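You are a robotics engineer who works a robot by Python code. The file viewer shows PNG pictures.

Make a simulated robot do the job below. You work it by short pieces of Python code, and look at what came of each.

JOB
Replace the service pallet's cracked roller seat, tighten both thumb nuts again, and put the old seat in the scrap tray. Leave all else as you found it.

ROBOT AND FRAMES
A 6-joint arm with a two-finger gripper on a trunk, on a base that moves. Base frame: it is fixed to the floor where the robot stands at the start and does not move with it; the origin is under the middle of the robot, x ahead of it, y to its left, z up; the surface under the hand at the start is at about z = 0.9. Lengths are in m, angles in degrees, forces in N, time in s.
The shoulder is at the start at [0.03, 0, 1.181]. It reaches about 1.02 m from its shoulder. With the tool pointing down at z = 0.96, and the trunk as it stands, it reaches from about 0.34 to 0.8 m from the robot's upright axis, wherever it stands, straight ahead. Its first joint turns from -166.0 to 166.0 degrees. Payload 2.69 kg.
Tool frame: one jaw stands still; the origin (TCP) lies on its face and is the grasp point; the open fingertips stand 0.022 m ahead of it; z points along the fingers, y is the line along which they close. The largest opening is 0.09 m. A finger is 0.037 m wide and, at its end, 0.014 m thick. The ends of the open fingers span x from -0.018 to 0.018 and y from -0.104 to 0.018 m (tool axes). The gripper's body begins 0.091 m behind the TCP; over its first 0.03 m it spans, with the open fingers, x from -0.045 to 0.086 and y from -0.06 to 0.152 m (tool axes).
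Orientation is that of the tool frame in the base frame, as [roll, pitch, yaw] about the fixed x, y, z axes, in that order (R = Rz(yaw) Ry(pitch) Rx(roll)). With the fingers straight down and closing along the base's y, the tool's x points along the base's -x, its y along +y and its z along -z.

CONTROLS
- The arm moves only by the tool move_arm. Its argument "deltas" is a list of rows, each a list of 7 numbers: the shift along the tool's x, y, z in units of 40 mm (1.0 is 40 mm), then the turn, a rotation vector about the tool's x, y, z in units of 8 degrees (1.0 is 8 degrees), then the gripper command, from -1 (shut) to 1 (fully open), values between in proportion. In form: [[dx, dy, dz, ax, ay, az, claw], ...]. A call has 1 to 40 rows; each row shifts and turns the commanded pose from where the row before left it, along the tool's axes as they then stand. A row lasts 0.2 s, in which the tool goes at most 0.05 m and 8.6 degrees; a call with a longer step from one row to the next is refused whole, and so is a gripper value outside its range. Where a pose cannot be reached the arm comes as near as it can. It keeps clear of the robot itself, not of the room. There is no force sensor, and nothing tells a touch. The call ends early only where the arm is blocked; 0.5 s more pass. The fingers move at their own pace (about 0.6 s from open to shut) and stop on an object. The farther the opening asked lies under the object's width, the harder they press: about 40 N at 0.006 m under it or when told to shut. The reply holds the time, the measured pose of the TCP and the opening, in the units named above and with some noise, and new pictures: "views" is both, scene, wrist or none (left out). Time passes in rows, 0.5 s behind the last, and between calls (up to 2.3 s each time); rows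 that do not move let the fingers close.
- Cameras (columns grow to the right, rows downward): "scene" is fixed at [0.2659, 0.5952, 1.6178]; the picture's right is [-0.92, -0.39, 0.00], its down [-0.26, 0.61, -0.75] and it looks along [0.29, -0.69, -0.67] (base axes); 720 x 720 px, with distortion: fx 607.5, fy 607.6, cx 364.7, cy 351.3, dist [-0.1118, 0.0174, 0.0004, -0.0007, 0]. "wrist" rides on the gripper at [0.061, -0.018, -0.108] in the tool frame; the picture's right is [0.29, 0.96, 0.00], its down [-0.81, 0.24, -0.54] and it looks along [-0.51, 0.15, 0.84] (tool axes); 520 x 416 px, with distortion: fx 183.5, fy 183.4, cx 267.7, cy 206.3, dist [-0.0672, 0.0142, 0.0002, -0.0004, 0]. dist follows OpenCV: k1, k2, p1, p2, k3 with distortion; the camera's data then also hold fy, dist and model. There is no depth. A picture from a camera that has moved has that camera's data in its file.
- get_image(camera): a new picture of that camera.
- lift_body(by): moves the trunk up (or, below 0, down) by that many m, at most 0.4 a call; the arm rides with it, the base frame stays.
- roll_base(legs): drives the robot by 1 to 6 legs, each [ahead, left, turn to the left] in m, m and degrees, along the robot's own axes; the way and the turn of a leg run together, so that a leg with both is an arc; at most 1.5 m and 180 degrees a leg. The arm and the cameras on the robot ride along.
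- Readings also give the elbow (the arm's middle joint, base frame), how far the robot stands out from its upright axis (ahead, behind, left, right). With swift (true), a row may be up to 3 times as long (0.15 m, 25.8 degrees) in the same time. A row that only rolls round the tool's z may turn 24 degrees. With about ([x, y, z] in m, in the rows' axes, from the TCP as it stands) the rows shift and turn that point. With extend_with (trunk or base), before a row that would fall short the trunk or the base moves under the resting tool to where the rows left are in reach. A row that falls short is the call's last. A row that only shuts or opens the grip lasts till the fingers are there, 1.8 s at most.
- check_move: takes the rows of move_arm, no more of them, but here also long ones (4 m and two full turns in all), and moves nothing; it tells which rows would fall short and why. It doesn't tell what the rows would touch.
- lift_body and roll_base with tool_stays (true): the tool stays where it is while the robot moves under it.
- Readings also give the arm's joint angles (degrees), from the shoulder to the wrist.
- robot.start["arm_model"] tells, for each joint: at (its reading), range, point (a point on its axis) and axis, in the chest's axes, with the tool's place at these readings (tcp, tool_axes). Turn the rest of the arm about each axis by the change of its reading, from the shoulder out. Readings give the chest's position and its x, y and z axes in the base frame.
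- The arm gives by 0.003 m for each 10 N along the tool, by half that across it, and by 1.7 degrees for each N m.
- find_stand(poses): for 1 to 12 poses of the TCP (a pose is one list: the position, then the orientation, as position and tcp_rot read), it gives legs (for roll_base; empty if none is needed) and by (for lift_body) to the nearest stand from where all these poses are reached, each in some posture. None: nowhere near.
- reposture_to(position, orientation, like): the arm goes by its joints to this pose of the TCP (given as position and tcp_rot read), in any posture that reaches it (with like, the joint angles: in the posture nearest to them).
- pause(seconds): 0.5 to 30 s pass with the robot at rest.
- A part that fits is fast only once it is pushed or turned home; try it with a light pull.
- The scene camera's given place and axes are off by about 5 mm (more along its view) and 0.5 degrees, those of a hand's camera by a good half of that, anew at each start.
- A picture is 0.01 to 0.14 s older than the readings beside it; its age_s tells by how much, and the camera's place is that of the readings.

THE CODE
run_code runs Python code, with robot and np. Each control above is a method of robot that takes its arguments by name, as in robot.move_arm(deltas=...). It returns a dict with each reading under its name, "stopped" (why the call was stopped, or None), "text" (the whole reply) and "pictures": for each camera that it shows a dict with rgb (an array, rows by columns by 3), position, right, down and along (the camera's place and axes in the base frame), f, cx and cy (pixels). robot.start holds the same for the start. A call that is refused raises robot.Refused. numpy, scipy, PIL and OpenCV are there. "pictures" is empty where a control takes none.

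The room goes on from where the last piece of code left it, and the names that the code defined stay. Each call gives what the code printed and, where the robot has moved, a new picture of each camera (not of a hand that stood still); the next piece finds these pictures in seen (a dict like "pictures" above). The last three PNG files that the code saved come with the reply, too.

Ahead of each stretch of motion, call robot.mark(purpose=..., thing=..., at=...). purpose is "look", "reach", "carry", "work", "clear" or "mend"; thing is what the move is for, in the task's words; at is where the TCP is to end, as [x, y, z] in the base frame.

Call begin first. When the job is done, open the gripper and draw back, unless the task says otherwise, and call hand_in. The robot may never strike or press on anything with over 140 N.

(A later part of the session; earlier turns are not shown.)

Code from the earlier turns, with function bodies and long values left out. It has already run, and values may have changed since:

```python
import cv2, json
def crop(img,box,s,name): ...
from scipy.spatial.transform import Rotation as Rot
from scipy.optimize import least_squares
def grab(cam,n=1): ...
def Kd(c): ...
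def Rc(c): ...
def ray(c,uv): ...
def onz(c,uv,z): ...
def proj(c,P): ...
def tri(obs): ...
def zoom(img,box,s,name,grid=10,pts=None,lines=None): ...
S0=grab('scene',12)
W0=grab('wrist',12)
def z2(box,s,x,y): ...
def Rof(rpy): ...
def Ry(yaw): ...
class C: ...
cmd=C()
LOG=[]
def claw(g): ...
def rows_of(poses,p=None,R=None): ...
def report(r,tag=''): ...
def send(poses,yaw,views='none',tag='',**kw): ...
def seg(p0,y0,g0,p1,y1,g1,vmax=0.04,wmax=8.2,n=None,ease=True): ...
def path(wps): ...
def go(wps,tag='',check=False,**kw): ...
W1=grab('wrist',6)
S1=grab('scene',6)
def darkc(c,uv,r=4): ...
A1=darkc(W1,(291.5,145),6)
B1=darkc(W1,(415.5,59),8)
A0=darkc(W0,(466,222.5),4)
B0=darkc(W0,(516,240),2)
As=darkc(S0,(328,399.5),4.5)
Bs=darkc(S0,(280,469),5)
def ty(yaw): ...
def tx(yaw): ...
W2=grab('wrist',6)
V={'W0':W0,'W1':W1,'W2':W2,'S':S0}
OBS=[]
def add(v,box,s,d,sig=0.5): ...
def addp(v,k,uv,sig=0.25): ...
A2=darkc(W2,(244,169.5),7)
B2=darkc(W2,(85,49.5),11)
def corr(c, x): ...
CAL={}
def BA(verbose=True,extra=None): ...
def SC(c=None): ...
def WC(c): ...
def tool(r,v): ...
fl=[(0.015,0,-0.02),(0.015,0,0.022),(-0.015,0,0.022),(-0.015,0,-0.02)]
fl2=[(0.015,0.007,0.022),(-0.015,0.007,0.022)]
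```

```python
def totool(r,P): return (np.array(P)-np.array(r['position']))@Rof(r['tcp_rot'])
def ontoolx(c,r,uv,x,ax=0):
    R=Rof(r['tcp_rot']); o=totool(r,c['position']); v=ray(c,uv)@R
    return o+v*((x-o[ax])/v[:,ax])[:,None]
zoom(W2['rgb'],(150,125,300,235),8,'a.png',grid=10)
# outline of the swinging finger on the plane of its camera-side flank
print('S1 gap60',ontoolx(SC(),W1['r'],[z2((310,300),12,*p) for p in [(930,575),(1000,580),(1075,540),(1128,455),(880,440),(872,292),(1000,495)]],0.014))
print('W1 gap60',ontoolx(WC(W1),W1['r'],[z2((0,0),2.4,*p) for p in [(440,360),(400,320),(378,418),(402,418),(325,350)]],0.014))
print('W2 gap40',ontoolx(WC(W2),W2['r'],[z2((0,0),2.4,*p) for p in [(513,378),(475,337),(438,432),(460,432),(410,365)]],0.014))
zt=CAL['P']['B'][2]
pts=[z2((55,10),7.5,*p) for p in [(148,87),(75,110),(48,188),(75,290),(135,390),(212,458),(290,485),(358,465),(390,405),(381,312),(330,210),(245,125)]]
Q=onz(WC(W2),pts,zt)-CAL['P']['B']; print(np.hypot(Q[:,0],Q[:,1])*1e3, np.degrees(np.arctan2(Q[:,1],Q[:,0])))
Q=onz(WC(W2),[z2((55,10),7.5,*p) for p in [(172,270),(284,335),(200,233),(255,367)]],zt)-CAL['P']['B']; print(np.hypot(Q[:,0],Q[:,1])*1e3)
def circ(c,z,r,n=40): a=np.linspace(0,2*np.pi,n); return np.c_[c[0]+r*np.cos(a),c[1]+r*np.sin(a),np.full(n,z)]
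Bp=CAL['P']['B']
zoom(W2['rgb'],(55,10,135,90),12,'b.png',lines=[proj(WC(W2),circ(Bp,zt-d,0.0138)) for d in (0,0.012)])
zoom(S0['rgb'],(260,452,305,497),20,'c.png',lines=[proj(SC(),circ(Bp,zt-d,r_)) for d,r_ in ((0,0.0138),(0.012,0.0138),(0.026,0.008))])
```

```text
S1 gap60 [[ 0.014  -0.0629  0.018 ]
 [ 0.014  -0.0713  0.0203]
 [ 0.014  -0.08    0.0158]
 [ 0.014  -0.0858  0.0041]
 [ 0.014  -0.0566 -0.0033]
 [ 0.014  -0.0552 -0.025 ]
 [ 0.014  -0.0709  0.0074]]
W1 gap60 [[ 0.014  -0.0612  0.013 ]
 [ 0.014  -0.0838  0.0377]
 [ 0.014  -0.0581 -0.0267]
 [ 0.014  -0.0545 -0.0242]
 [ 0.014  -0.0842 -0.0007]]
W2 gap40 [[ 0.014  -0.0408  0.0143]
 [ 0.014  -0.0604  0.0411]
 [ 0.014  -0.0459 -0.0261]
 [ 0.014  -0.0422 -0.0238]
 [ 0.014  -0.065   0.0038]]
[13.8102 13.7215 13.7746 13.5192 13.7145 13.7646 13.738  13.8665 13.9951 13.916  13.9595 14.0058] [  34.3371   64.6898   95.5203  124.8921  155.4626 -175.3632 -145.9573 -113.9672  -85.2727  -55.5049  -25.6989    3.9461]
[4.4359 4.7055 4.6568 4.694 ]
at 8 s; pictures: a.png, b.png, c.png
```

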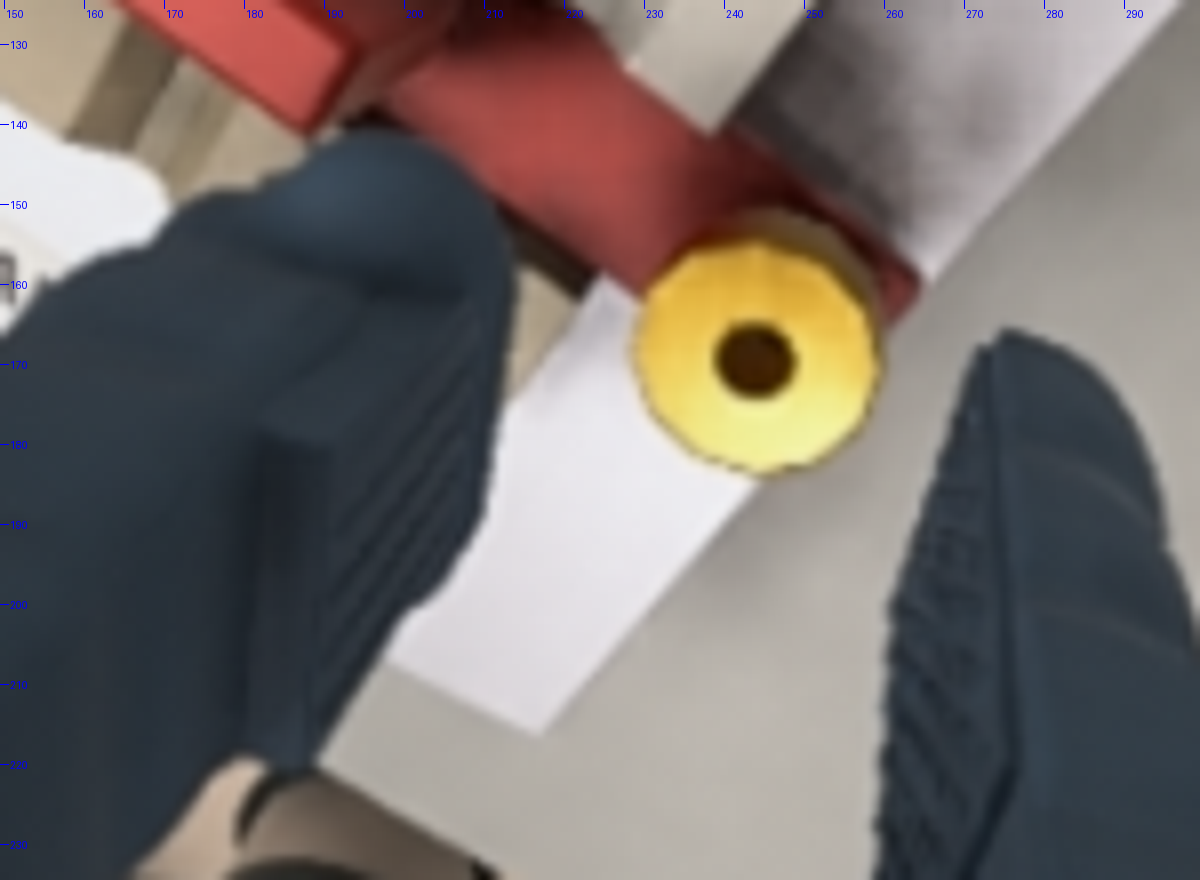

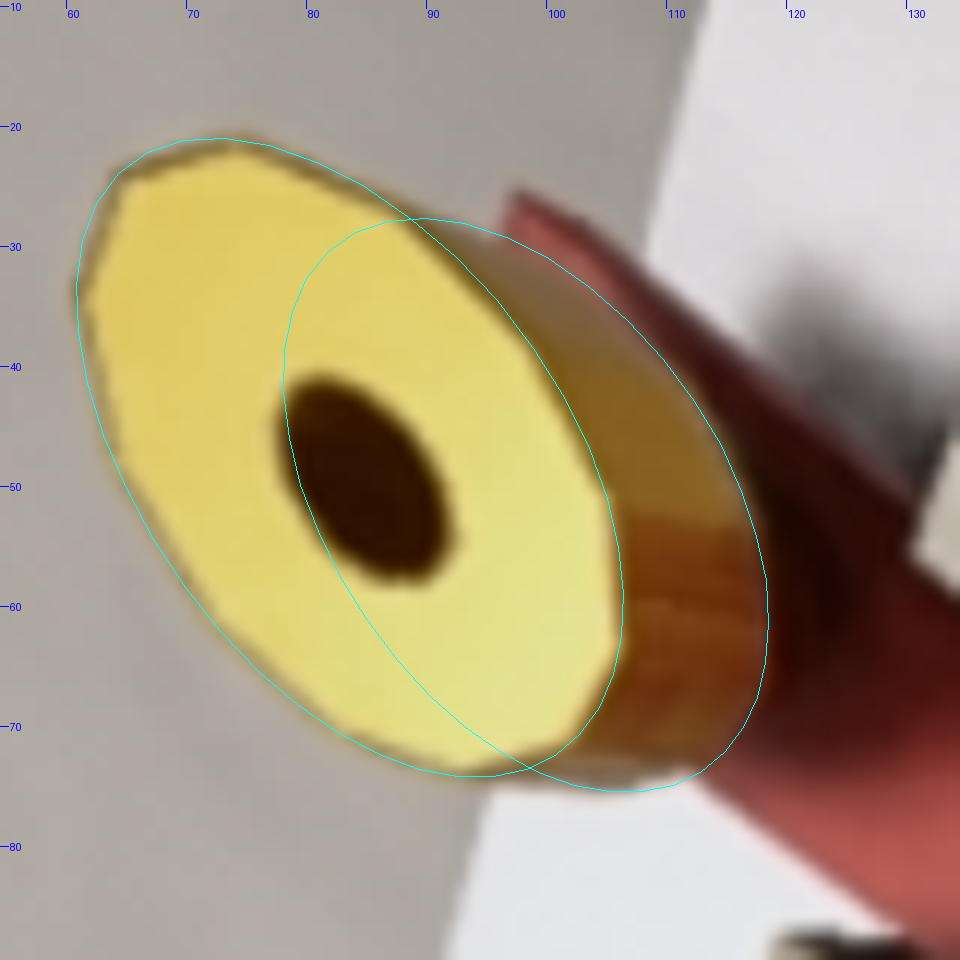

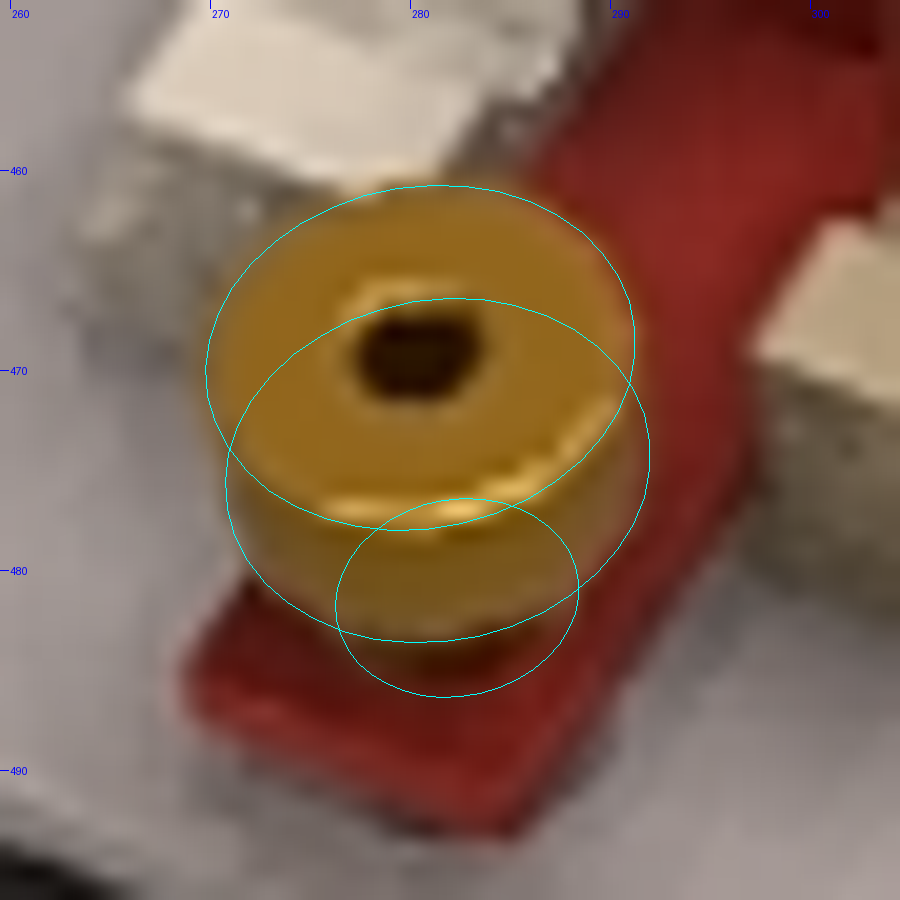

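```python
from scipy.ndimage import map_coordinates, gaussian_filter
def samp(c,uv,img=None):
    f=c['f32'] if img is None else img
    return np.stack([map_coordinates(f[...,k],[uv[:,1],uv[:,0]],order=3,mode='nearest') for k in range(3)],1)
def nutphase(c,P,verbose=False):
    # radial edge of the top face on plane z=P[2]; fit centre, radius, 12th harmonic
    a=np.radians(np.arange(0,360,3.)); rr=np.arange(0.0105,0.0165,0.0001)
    pts=np.stack([P[0]+np.outer(np.cos(a),rr),P[1]+np.outer(np.sin(a),rr),np.full((len(a),len(rr)),P[2])],-1)
    I=samp(c,proj(c,pts.reshape(-1,3))).reshape(len(a),len(rr),3)
    y=(I[...,0]+I[...,1])/2-0.7*I[...,2]
    g=-np.gradient(y,axis=1); g=np.clip(g,0,None)**3
    e=(g*rr).sum(1)/(g.sum(1)+1e-9)
    M=np.c_[np.ones_like(a),np.cos(a),np.sin(a),np.cos(2*a),np.sin(2*a),np.cos(3*a),np.sin(3*a),np.cos(12*a),np.sin(12*a)]
    s=least_squares(lambda x:(M@x-e)*1e3,np.r_[0.0135,np.zeros(8)],loss='soft_l1',f_scale=0.15).x
    return dict(r=round(s[0]*1e3,2),dc=np.round(s[1:3]*1e3,2),amp=round(np.hypot(*s[7:])*1e3,3),vertex=round(np.degrees(np.arctan2(s[8],s[7]))/12%30,1))
for k in 'AB':
    for v in ('W1','W2'): print(k,v,nutphase(CAL['cams'][v],CAL['P'][k]))
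# does an 'about' roll count as a pure roll?
for rows,kw in [([[0,0,0,0,0,-3,0]]*13,dict(about=[0,-0.0135,0])),([[0,0,-0.002,0,0,-3,0]]*13,dict(about=[0,-0.0135,0]))]:
    try: print(robot.check_move(deltas=rows,**kw)['text'])
    except Exception as e: print('ERR',e)
```

```text
A W1 {'r': np.float64(13.53), 'dc': array([-0.43,  0.05]), 'amp': np.float64(0.102), 'vertex': np.float64(3.9)}
A W2 {'r': np.float64(13.16), 'dc': array([-0.02, -0.04]), 'amp': np.float64(0.161), 'vertex': np.float64(4.7)}
B W1 {'r': np.float64(13.41), 'dc': array([-0.23, -0.3 ]), 'amp': np.float64(0.129), 'vertex': np.float64(4.5)}
B W2 {'r': np.float64(13.24), 'dc': array([-0.06, -0.22]), 'amp': np.float64(0.181), 'vertex': np.float64(3.8)}
every row is in reach
every row is in reach
at 8 s; pictures: scene, wrist
```

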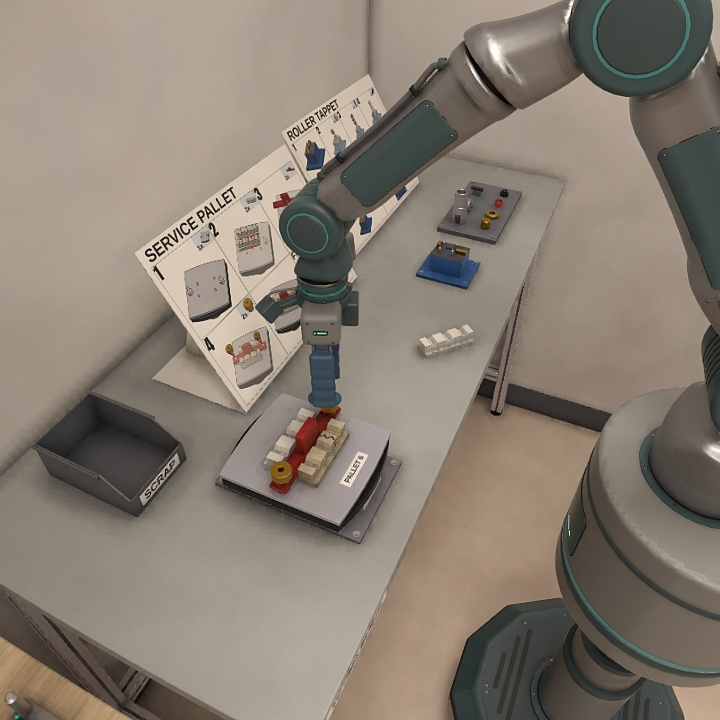

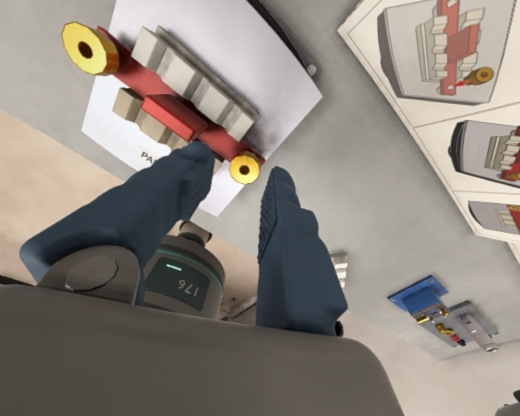

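```python
off=np.mean([np.array(l['r']['position'])-l['p'] for l in LOG],0)*2/3; print(off)
cmd.p=cmd.p+off
NA=CAL['P']['A'].copy(); NB=CAL['P']['B'].copy()
def at(N,yaw,e,z): q=np.array([N[0],N[1],z])+e*ty(yaw); return q
robot.mark(purpose='reach',thing='first thumb nut',at=at(NA,19.2,0.0135,1.002).tolist())
r=go([(at(NA,19.2,0.0162,1.02),19.2,0.034,dict(n=2)),(at(NA,19.2,0.0162,1.002),19.2,0.034,dict(n=3))],'downA')
W3=grab('wrist',6); S3=grab('scene',6); W3['r']=r
A3=darkc(W3,proj(WC(W3),NA)[0],8); B3=darkc(W3,proj(WC(W3),NB)[0],13); print(A3,proj(WC(W3),NA),B3,proj(WC(W3),NB))
zoom(W3['rgb'],(140,110,320,260),7,'a.png',grid=10,pts=proj(WC(W3),NA))
zoom(S3['rgb'],(280,350,380,450),9,'b.png',grid=10)
```

```text
[0.0003 0.0009 0.0006]
downA t 8.9 pos [0.5478 0.0462 1.0025] rot [-180.0, 0.3, 19.4] gap 0.0337 | err mm [-0.2  0.7  0.5] deg [-0.1   0.28  0.2 ] j [-5.1, 31.8, 0.0, 108.4, -0.1, 40.0, 165.7] stopped None
[243.6273 184.7723] [[242.2332 186.3623]] [29.3906 42.8123] [[26.5228 43.9291]]
at 9 s; pictures: scene, wrist, a.png, b.png
```

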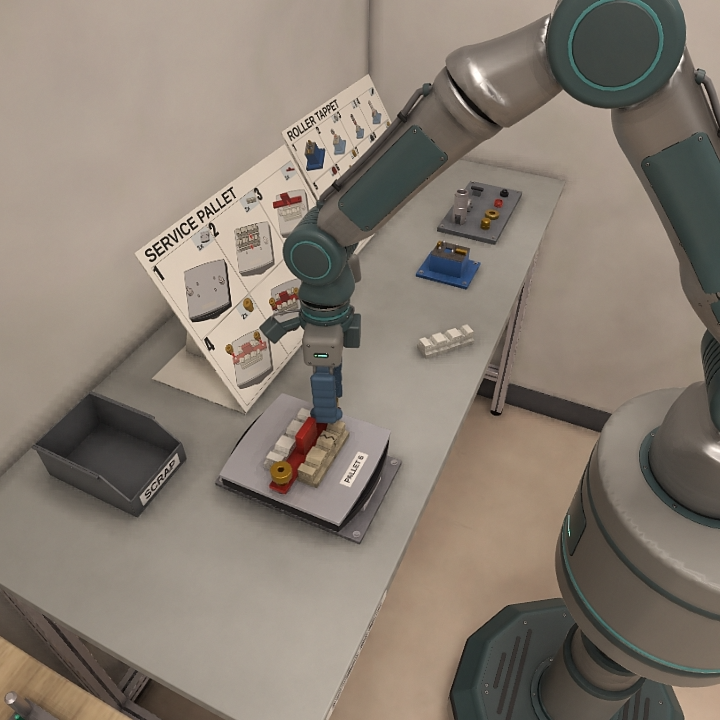

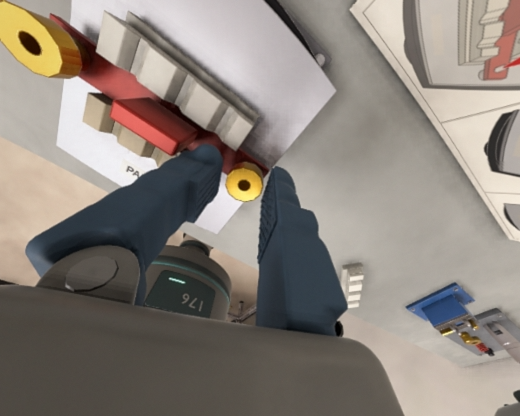

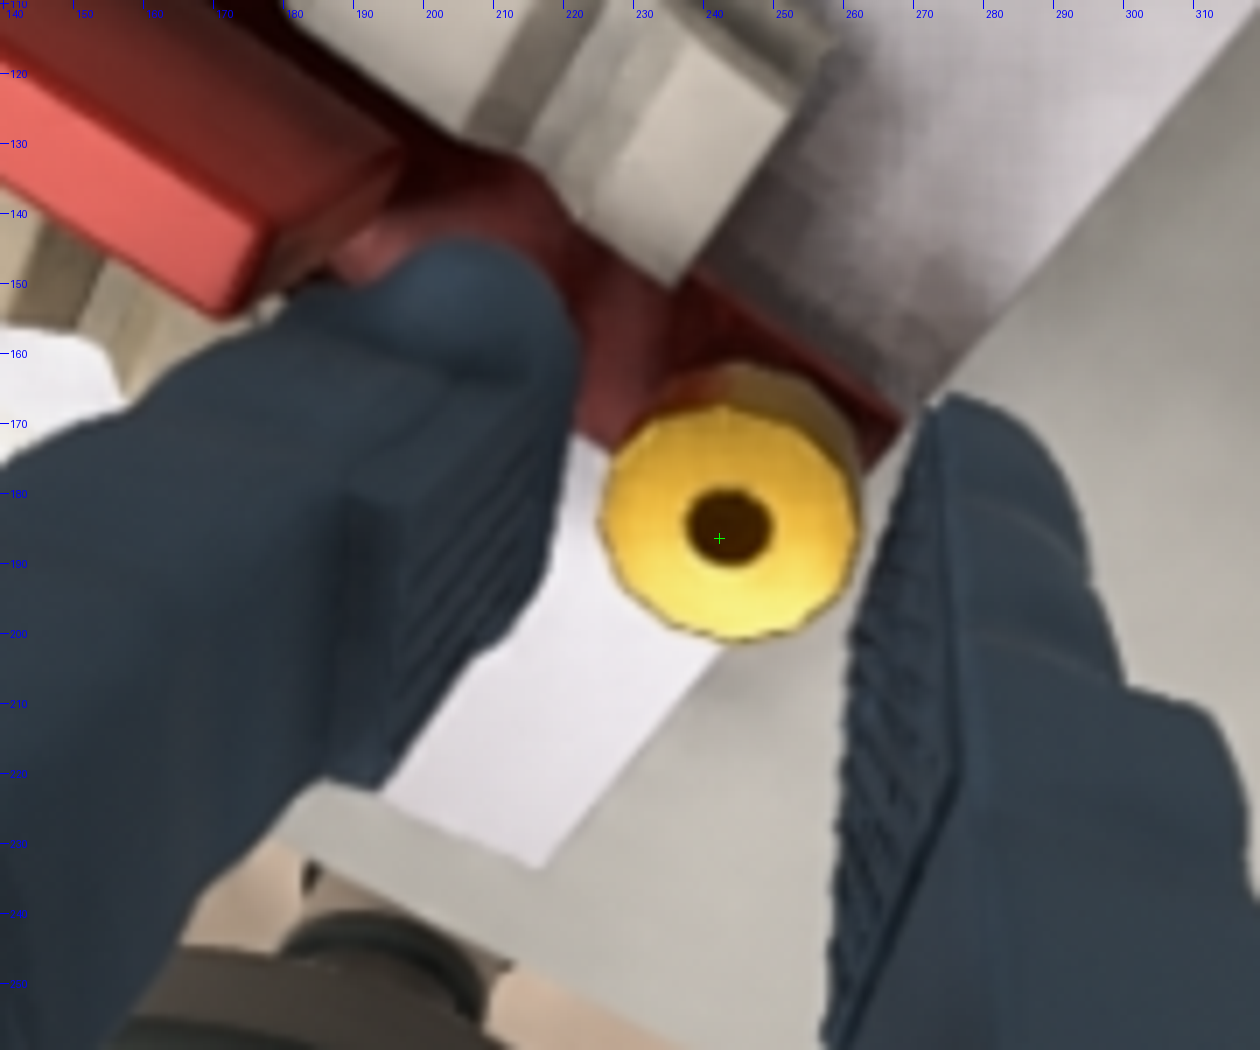

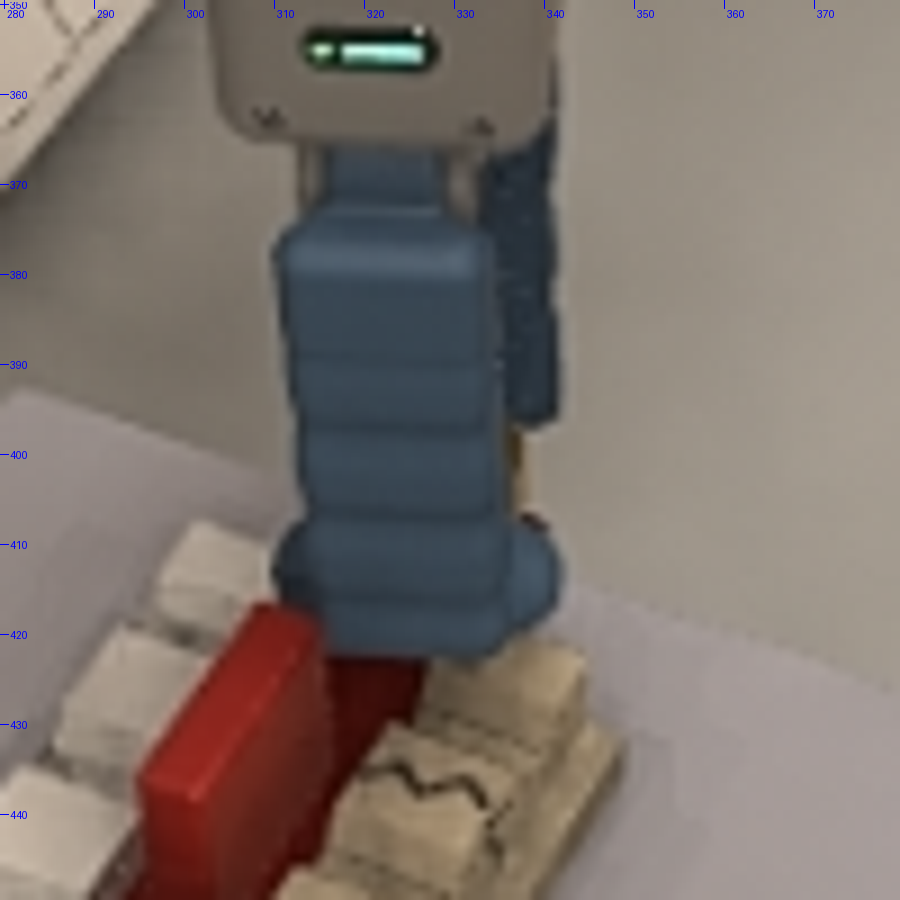

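```python
for c,rr in [(W0,robot.start),(W1,W1['r']),(W2,W2['r']),(W3,W3['r'])]:
    R=Rof(rr['tcp_rot']); print(R.T@(c['position']-np.array(rr['position'])), np.degrees(Rot.from_matrix(R.T@Rc(c)).as_rotvec()))
V['W3']=W3; addp('W3','A',A3); addp('W3','B',B3,0.4)
add('W3',(140,110),7,dict(gNA=(672,290),gFA=(790,113),pNA=(540,870)))
def cornerfit(c,uv,w=3):
    g=c['f32'].mean(2).astype(np.float32)
    return cv2.cornerSubPix(g,np.float32([[uv]]),(w,w),(-1,-1),(3,40,0.01))[0,0]
for k in ['pFA','pNB','bbl','gFB','gNB','oNB']:
    u=proj(WC(W3),CAL['P'][k])[0]; print(k,u,cornerfit(W3,u))
zoom(W3['rgb'],(0,0,400,240),3.2,'a.png',grid=20,pts=proj(WC(W3),np.array(list(CAL['P'].values()))))
```

```text
[ 0.0597 -0.0195 -0.1073] [-27.7379 -20.6996  71.1496]
[ 0.0598 -0.0189 -0.1078] [-27.8209 -20.5661  71.2348]
[ 0.0603 -0.0183 -0.1078] [-27.8672 -20.7364  71.1151]
[ 0.0615 -0.0169 -0.1076] [-27.8243 -20.6571  71.096 ]
pFA [334.8126  91.4996] [335.9579  90.2169]
pNB [ 53.848 145.761] [ 55.7511 144.655 ]
bbl [347.8478  10.6008] [348.5352   9.1744]
gFB [101.0657  10.6882] [103.3913   9.2519]
gNB [93.0358 52.4401] [95.0983 51.024 ]
oNB [ 80.4186 121.7737] [ 81.9616 121.0529]
at 9 s; pictures: a.png
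```

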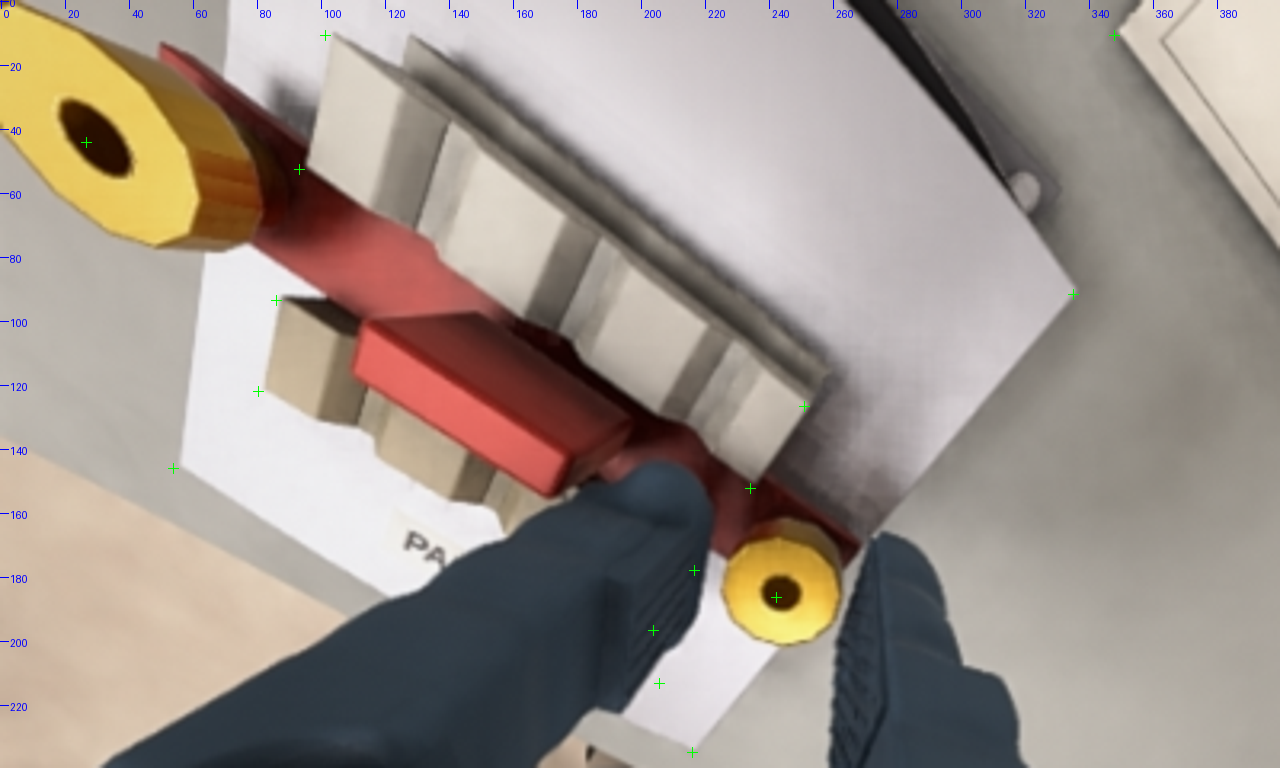

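```python
for l in LOG[:2]: l['p']=l['p']+off
W0['cmd']=(np.array([0.5266,-0.3113,1.1229])+off,Ry(180))
for c,l in zip((W1,W2,W3),LOG): c['cmd']=(l['p'],l['R'])
ms=[];rs=[]
for c in (W0,W1,W2,W3):
    p,R=c['cmd']; ms.append(R.T@(c['position']-p)); rs.append(R.T@Rc(c)); print(ms[-1], np.degrees(Rot.from_matrix(rs[-1]).as_rotvec()))
MP=np.mean(ms,0); MR=Rot.from_matrix(np.array(rs)).mean().as_matrix(); print(MP)
def fromcmd(c):
    p,R=c['cmd']; c2=dict(c); c2['position']=p+R@MP; c2['right'],c2['down'],c2['along']=(R@MR).T; return c2
for k,u in dict(pFA=(335.96,90.2),pNB=(55.75,144.65),bbl=(348.5,9.2),gFB=(103.4,9.25),gNB=(95.1,51.0),oNB=(81.96,121.05)).items(): addp('W3',k,u,0.5)
print('--- reported poses'); BA(False); print(CAL['xw'][:3]*1e3,np.degrees(CAL['xw'][3:]),CAL['P']['A'],CAL['P']['B'])
for v,c in zip(('W0','W1','W2','W3'),(W0,W1,W2,W3)): V[v]=fromcmd(c)
print('--- commanded poses'); BA()
for v in ('W0','W1','W2','W3'):
    p,R=V[v]['cmd']; c=CAL['cams'][v]; print(v,R.T@(c['position']-p),np.degrees(Rot.from_matrix(R.T@Rc(c)).as_rotvec()))
```

```text
[ 0.0598 -0.0206 -0.1068] [-27.7599 -20.5544  71.1932]
[ 0.0594 -0.0183 -0.1084] [-27.608  -20.4574  71.2523]
[ 0.0607 -0.0191 -0.1078] [-28.0035 -20.7888  71.2146]
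[ 0.062  -0.0178 -0.1078] [-28.0409 -20.8545  70.8409]
[ 0.0605 -0.0189 -0.1077]
--- reported poses
[2.059  0.1354 0.2568] [ 0.0978 -0.0182 -0.1134] [0.5429 0.0606 0.9887] [0.5465 0.1967 0.9889]
--- commanded poses
cost 14.023865029738257 182
wrist [2.7802 0.8468 0.2886] [ 0.1731 -0.1121 -0.106 ] sd [0.581  1.1739 1.6789]
scene [ 1.1129  1.142  -0.3376] [0.1663 0.4043 0.0802]
A [0.5428 0.0607 0.99  ] [0.4 0.5 2.1] [('W0', 0.1), ('W1', 0.1), ('W2', 0.1), ('S', 0.1), ('W3', 0.1)]
B [0.5464 0.196  0.99  ] [0.7 0.9 2.1] [('W0', 0.0), ('W1', 0.0), ('W2', 0.1), ('S', 0.1), ('W3', 0.1)]
bbl [0.6901 0.0635 0.9027] [0.9 0.6 2.6] [('W1', 0.5), ('W2', 0.2), ('S', 0.2), ('W0', 0.2), ('W3', 0.1)]
bbr [ 0.6784 -0.3559  0.9027] [1.8 1.8 3.3] [('W1', 0.7), ('W0', 0.8), ('S', 0.3)]
gFA [0.578  0.0778 0.977 ] [0.5 0.5 2.3] [('W1', 0.2), ('W2', 0.3), ('S', 0.2), ('W3', 0.4)]
gFB [0.5807 0.1768 0.9765] [0.7 0.9 2.2] [('W1', 0.4), ('W2', 0.2), ('S', 0.2), ('W3', 0.1)]
gNA [0.5561 0.0779 0.9764] [0.5 0.5 2.2] [('W1', 0.4), ('W2', 0.3), ('S', 0.2), ('W3', 0.1)]
gNB [0.559  0.1771 0.9771] [0.7 1.  2.3] [('W1', 0.2), ('W2', 0.2), ('W3', 0.1)]
n1 [ 0.4223 -0.2682  0.9229] [0.9 0.9 2.8] [('W0', 0.1), ('S', 0.2)]
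n2 [ 0.406  -0.2535  0.9222] [0.9 0.9 2.7] [('W0', 0.1), ('S', 0.1)]
n3 [ 0.4734 -0.1799  0.923 ] [0.8 0.9 2.5] [('W0', 0.2), ('S', 0.2)]
n4 [ 0.4897 -0.194   0.9219] [0.8 0.9 2.6] [('W0', 0.1), ('S', 0.2)]
oFA [0.5301 0.0789 0.9759] [0.6 0.7 2.2] [('W1', 0.4), ('S', 0.0), ('W0', 0.8)]
oFB [0.5329 0.178  0.976 ] [0.7 0.9 2.2] [('W1', 0.3), ('W2', 0.2), ('S', 0.2)]
oNA [0.5086 0.0796 0.9761] [0.6 0.7 2.2] [('W1', 0.3), ('S', 0.1), ('W0', 0.3)]
oNB [0.5114 0.1785 0.9762] [0.7 0.9 2.1] [('W1', 0.4), ('W2', 0.4), ('S', 0.2), ('W3', 0.2)]
pFA [0.6323 0.0407 0.9503] [0.6 0.6 2.3] [('W1', 0.4), ('W2', 0.4), ('S', 0.1), ('W0', 0.3), ('W3', 0.2)]
pFB [0.6378 0.2111 0.9489] [1.  1.1 2.3] [('W1', 0.3), ('S', 0.3), ('W0', 0.3)]
pNA [0.4522 0.0459 0.9495] [0.7 0.6 2.2] [('W1', 0.7), ('W2', 0.2), ('S', 0.3), ('W0', 0.1), ('W3', 0.3)]
pNB [0.4567 0.216  0.9496] [0.9 1.1 2.2] [('W2', 0.3), ('S', 0.3), ('W3', 0.4)]
screw [0.4378 0.0655 0.9063] [0.8 0.9 2.3] [('W1', 0.5), ('S', 0.3), ('W0', 0.1)]
W0 [ 0.0604 -0.0161 -0.1078] [-27.5776 -20.6915  71.0964]
W1 [ 0.0605 -0.0159 -0.108 ] [-27.6102 -20.6654  71.089 ]
W2 [ 0.0604 -0.0162 -0.1076] [-27.6169 -20.6474  71.1065]
W3 [ 0.0604 -0.0158 -0.1084] [-27.6191 -20.6818  71.0004]
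at 9 s; pictures: none, as the robot has not moved
```

```python
NA=CAL['P']['A'].copy(); NB=CAL['P']['B'].copy()
def wpic(n=6):
    c=grab('wrist',n); c['cmd']=(cmd.p.copy(),cmd.R.copy()); c['rep']=c['position'].copy(); return WC(fromcmd(c))
def turn(deg,e,dz=0.0,step=16.5,tag='',gap=None,pre=None,post=None):
    # turn about the vertical through the point e in front of the fixed jaw
    n=int(np.ceil(abs(deg)/step))+1; w=np.ones(n); w[0]=w[-1]=0.5; w/=w.sum()
    g=cmd.gap if gap is None else gap
    rows=[[0,0,float(-dz*k/0.04),0,0,float(-deg*k/8),claw(g)] for k in w]
    c=cmd.p-e*ty(cmd.yaw)
    r=robot.move_arm(deltas=rows,about=[0,-e,0])
    cmd.yaw+=deg; cmd.R=Ry(cmd.yaw); cmd.p=c+e*ty(cmd.yaw)+[0,0,dz]; cmd.gap=g
    report(r,tag)
    if r['stopped']: print(r['text'])
    return r
def intool(c,uv,z):
    p,R=c['cmd']; o=R.T@(c['position']-p); v=ray(c,uv)@R
    return np.squeeze(o+v*((z-o[2])/v[:,2])[:,None])
robot.mark(purpose='work',thing='first thumb nut',at=at(NA,349.2,0.0135,1.003).tolist())
q=at(NA,19.2,0.0135,1.002)
r=send([(q,Ry(19.2),0.031),(q,Ry(19.2),0.018),(q,Ry(19.2),0.018)],19.2,tag='gripA')
W4=wpic(); A4=darkc(W4,(247,186),8); print(A4,proj(W4,NA),intool(W4,A4,0.012))
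zoom(W4['rgb'],(180,130,300,240),8,'a.png',grid=10,pts=proj(W4,NA))
```

```text
gripA t 9.8 pos [0.5474 0.0488 1.0023] rot [179.9, -0.1, 19.4] gap 0.0261 | err mm [0.2 0.9 0.3] deg [-0.06 -0.13  0.2 ] j [-5.4, 31.5, 0.0, 109.0, -0.3, 39.1, 166.2] stopped None
[247.4941 185.8243] [[247.2631 186.3708]] [ 0.0005 -0.0134  0.012 ]
at 10 s; pictures: scene, wrist, a.png
```

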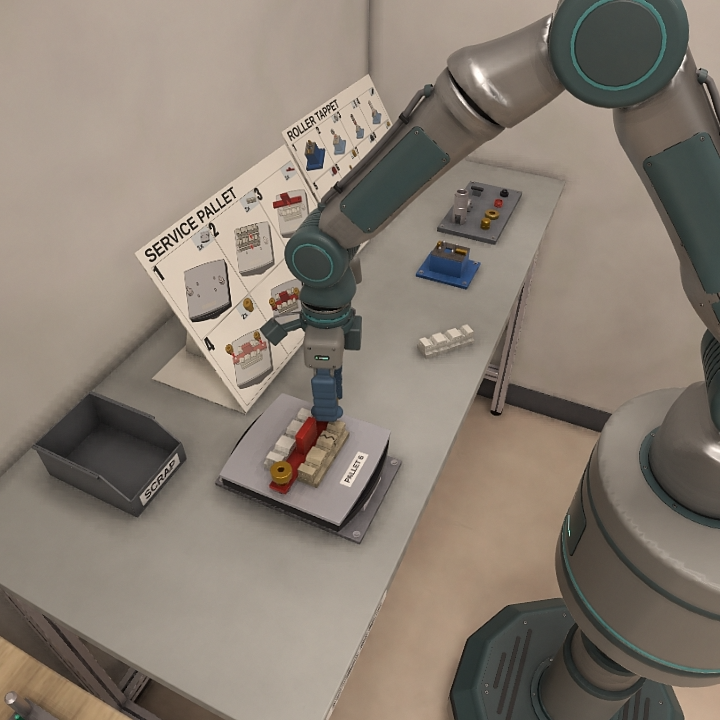

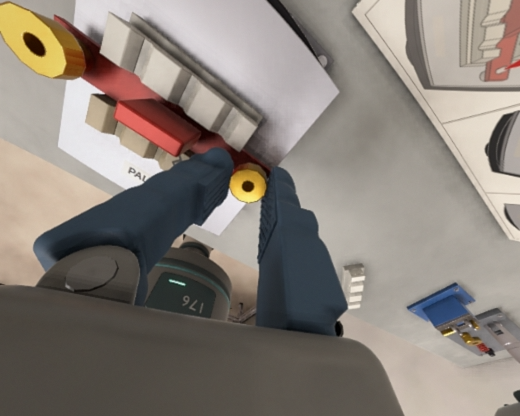

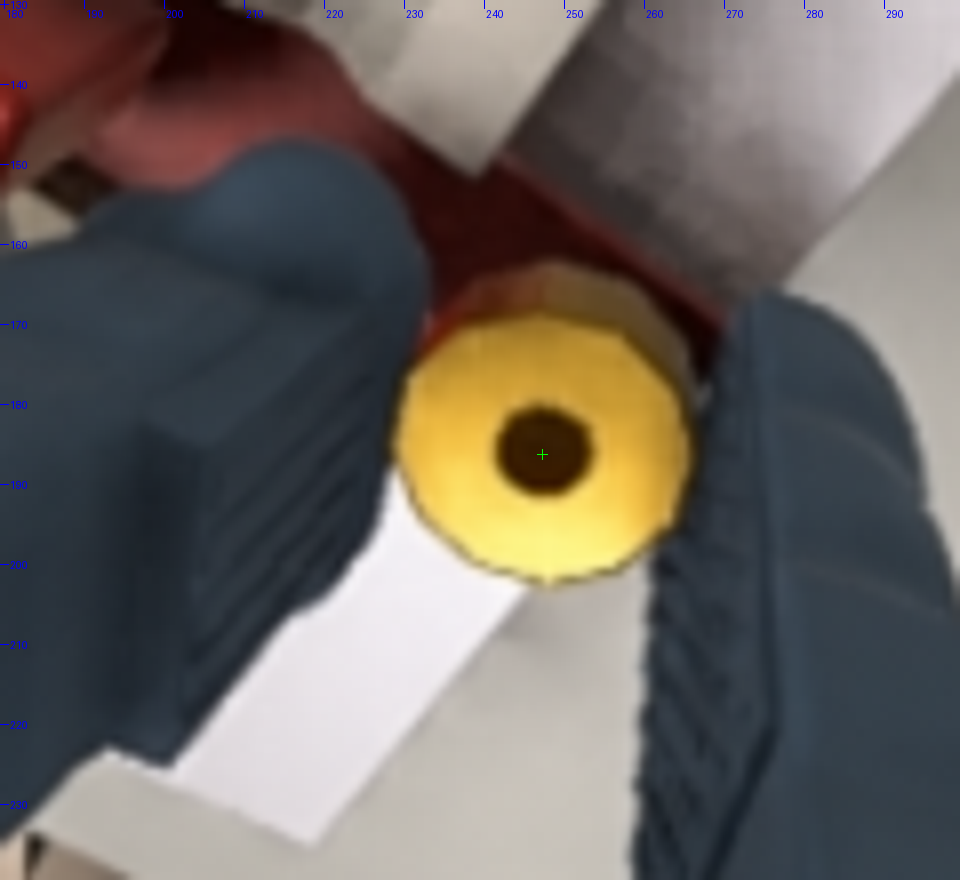

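```python
try:
    r=turn(330,0.0134,dz=0.0015,tag='A stroke1')
except robot.Refused as e:
    print('refused',e)
W5=wpic(); S5=grab('scene',6); A5=darkc(W5,(247,186),8); print(A5,proj(W5,NA),intool(W5,A5,0.012))
zoom(W5['rgb'],(180,130,300,240),8,'a.png',grid=10,pts=proj(W5,NA))
zoom(S5['rgb'],(280,350,380,450),9,'b.png',grid=10)
```

```text
refused row 2 steps farther than a row can; nothing moved
[247.4918 185.823 ] [[247.2631 186.3708]] [ 0.0005 -0.0134  0.012 ]
at 10 s; pictures: scene, wrist, a.png, b.png
```

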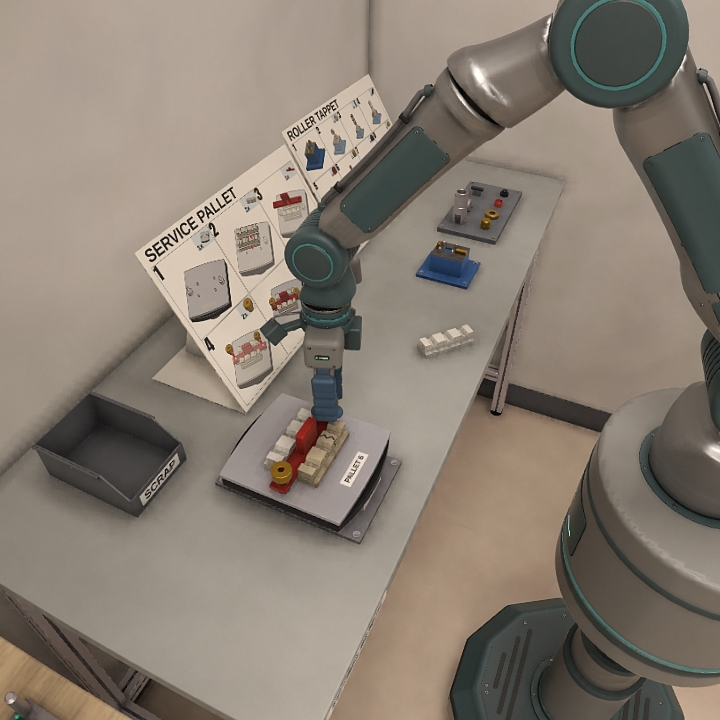

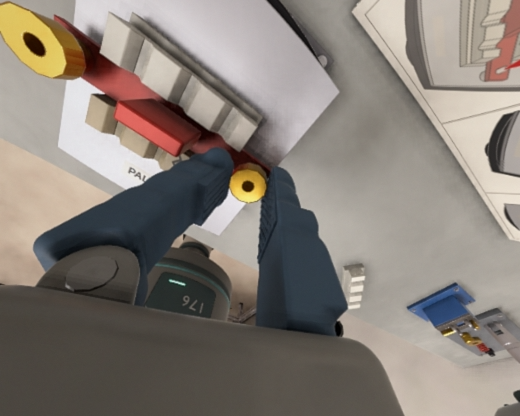

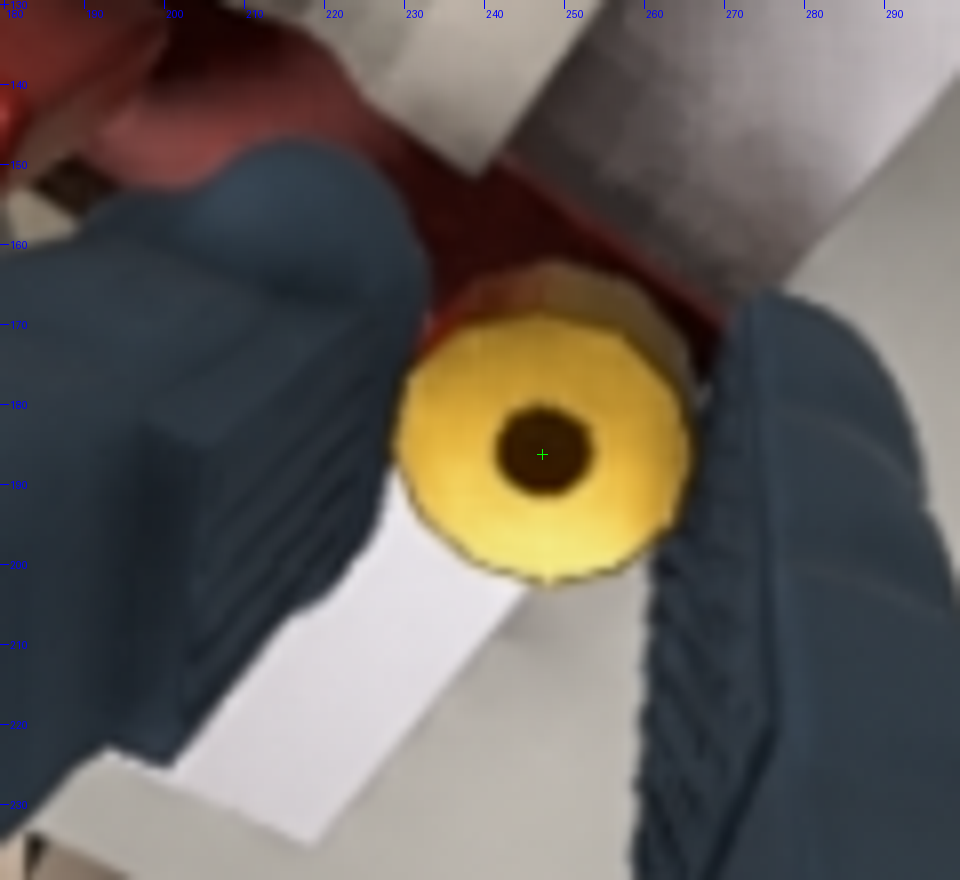

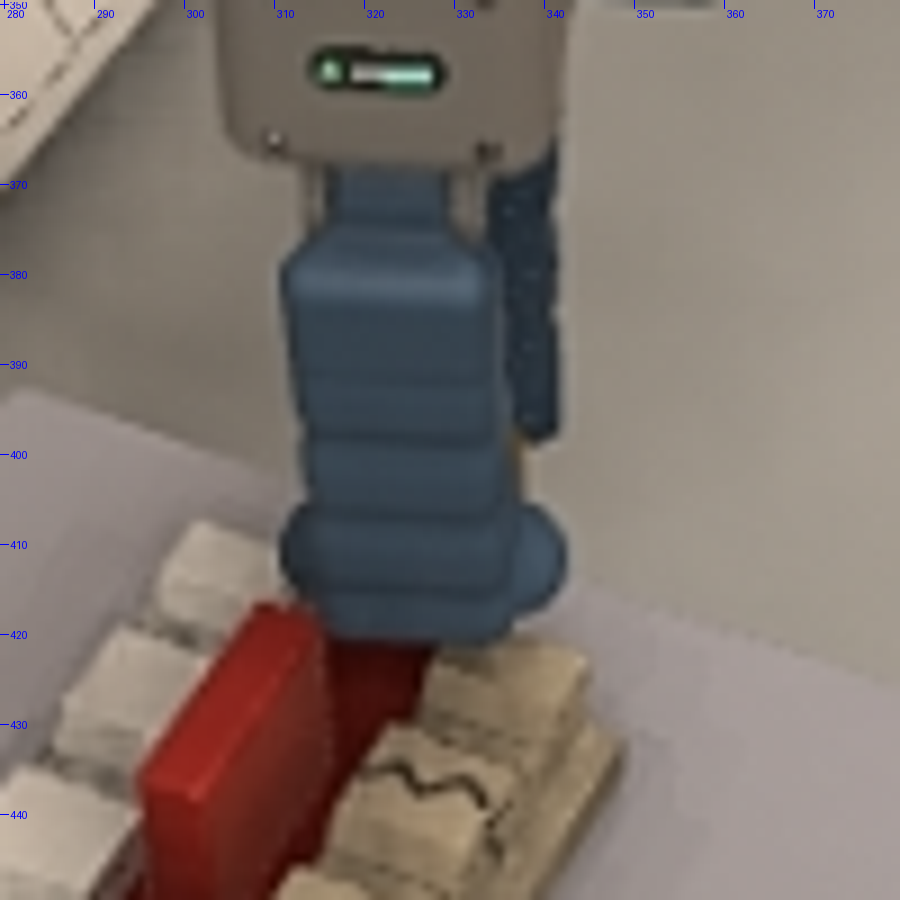

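```python
def turn(deg,e,dz=0.0,step=8.5,tag='',gap=None):
    n=int(np.ceil(abs(deg)/step))+1; w=np.ones(n); w[0]=w[-1]=0.5; w/=w.sum()
    g=cmd.gap if gap is None else gap
    rows=[[0,0,float(-dz*k/0.04),0,0,float(-deg*k/8),claw(g)] for k in w]
    c=cmd.p-e*ty(cmd.yaw)
    r=robot.move_arm(deltas=rows,about=[0,-e,0],**({'swift':True} if step>8.6 else {}))
    cmd.yaw+=deg; cmd.R=Ry(cmd.yaw); cmd.p=c+e*ty(cmd.yaw)+[0,0,dz]; cmd.gap=g
    report(r,tag)
    if r['stopped']: print(r['text'])
    return r
r=turn(330,0.0134,dz=0.0015,tag='A stroke1')
W5=wpic(); S5=grab('scene',6); A5=darkc(W5,(247,186),8); print(A5,proj(W5,NA),intool(W5,A5,0.012))
zoom(W5['rgb'],(180,130,300,240),8,'a.png',grid=10,pts=proj(W5,NA))
zoom(S5['rgb'],(280,350,380,450),9,'b.png',grid=10)
```

```text
A stroke1 t 18.2 pos [0.5407 0.0484 1.0029] rot [179.9, 0.2, -10.7] gap 0.0261 | err mm [ 0.4  1.  -0.6] deg [-0.06  0.22  0.1 ] j [-5.4, 31.0, 0.0, 109.9, -0.1, 39.2, -163.9] stopped None
[247.5044 185.9985] [[247.4644 185.5309]] [ 0.0003 -0.0134  0.012 ]
at 18 s; pictures: scene, wrist, a.png, b.png
```

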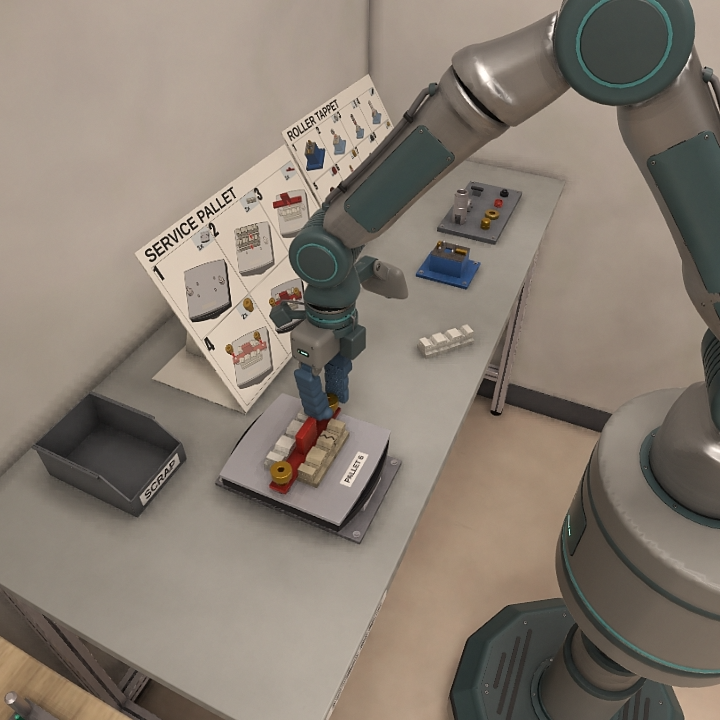

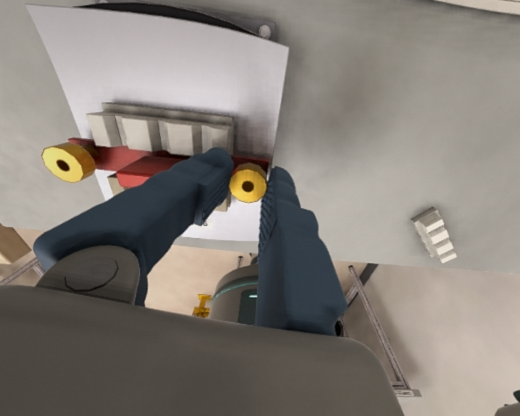

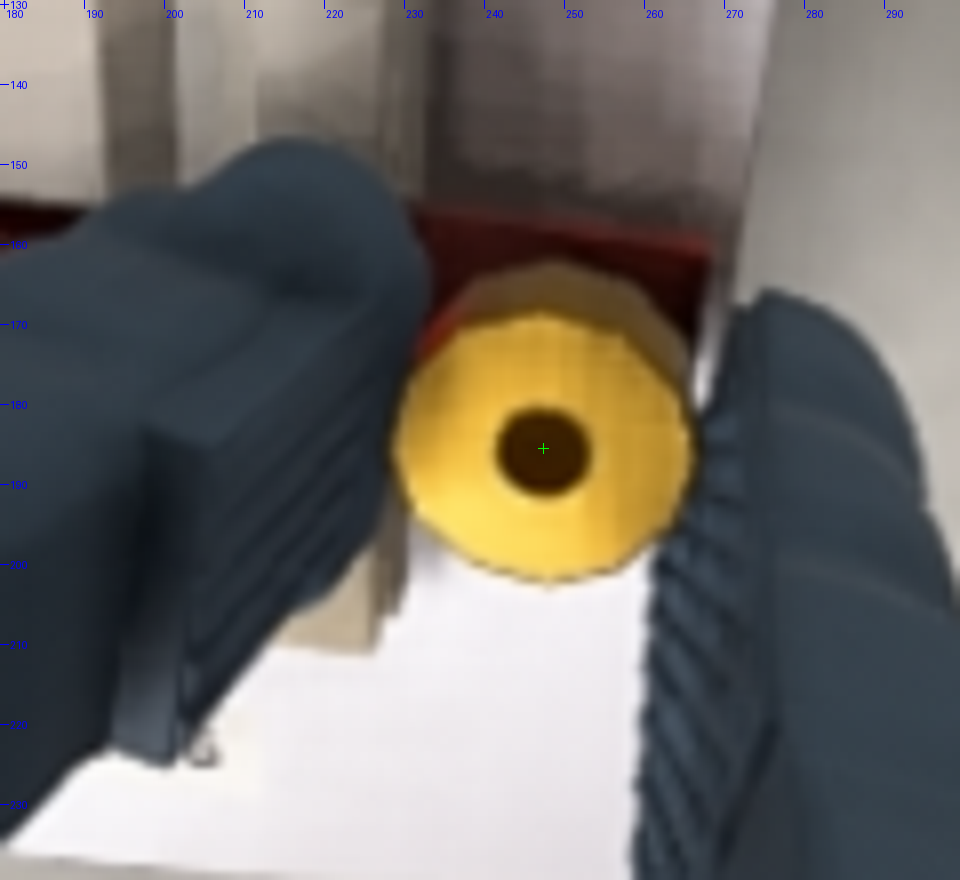

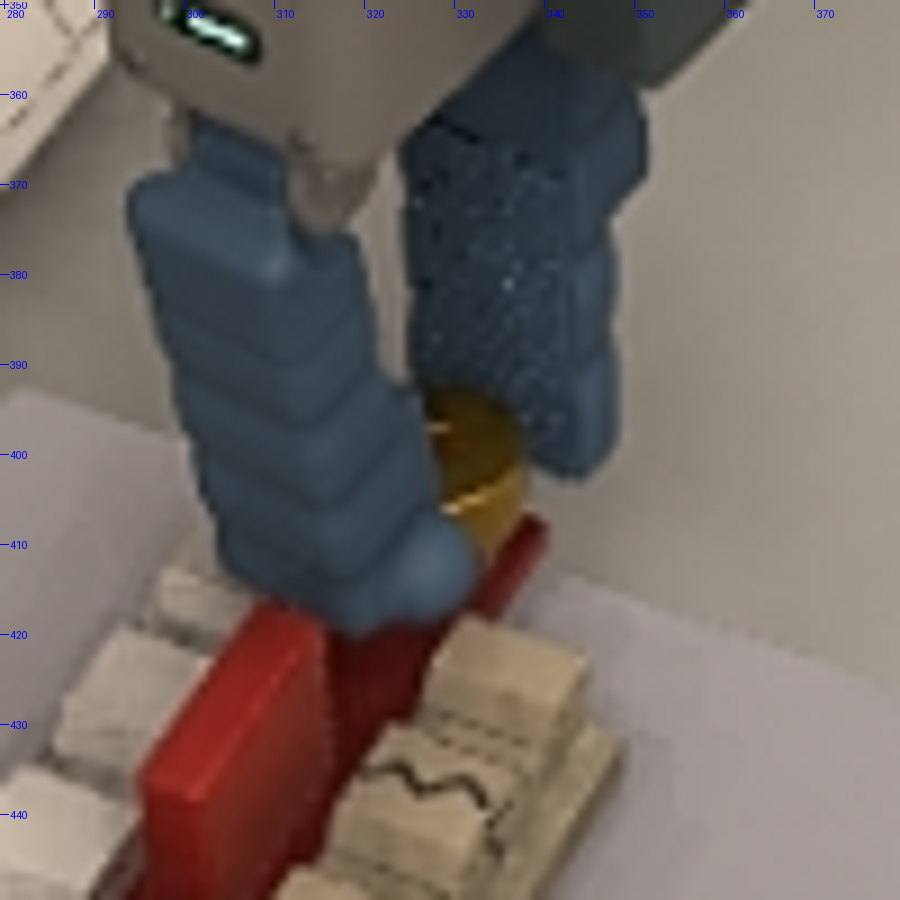

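```python
def pnp(c,keys=None,w=3,verbose=True,pts=None):
    # hand pose error from known corner points; returns corrected camera
    P=[];U=[];nm=[]
    for k in keys:
        u=proj(c,CAL['P'][k])[0]
        if not(6<u[0]<514 and 6<u[1]<410): continue
        v=darkc(c,u,10) if k in 'AB' else cornerfit(c,u,w)
        if np.linalg.norm(v-u)<3.5: P.append(CAL['P'][k]);U.append(v);nm.append(k)
    P=np.array(P);U=np.array(U)
    f=lambda x:np.r_[((proj(corr(c,x),P)-U)/0.35).ravel(),x[:3]/0.003,x[3:]/np.radians(0.25)]
    s=least_squares(f,np.zeros(6),loss='soft_l1',x_scale=1e-3); c2=corr(c,s.x)
    p,R=c['cmd']; dR=Rc(c2)@Rc(c).T; tcp=c2['position']+dR@(p-c['position'])
    if verbose: print('pnp',nm,'res',np.round(np.linalg.norm(proj(c2,P)-U,axis=1),1),'tcp err mm',np.round((tcp-p)*1e3,2),'rot',np.round(np.degrees(Rot.from_matrix(dR).as_rotvec()),2))
    c2['cmd']=(tcp,dR@R); return c2
c4=pnp(W4,['B','pFA','pNB','pNA','bbl','gFB','gNB','gNA','oNB'])
c5=pnp(W5,['B','pFA','pFB','gFB','gNB','gFA'])
zoom(W5['rgb'],(0,0,330,260),3.8,'a.png',grid=20,pts=proj(W5,np.array(list(CAL['P'].values()))))
a=np.concatenate([S0['rgb'][385:420,312:347],S5['rgb'][385:420,312:347]],1); zoom(a,(0,0,70,35),16,'b.png',grid=5)
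```

```text
pnp ['B', 'pFA', 'pNB', 'pNA', 'bbl', 'gFB', 'gNB', 'gNA', 'oNB'] res [0.8 0.3 0.2 0.3 0.2 0.3 0.  0.7 0.5] tcp err mm [-0.11 -0.62 -0.31] rot [ 0.23 -0.28  0.13]
pnp ['B', 'pFA', 'gFB', 'gNB', 'gFA'] res [0.1 0.2 0.1 0.1 0.2] tcp err mm [-0.26  0.12 -0.53] rot [-0.06  0.02 -0.16]
at 18 s; pictures: a.png, b.png
```

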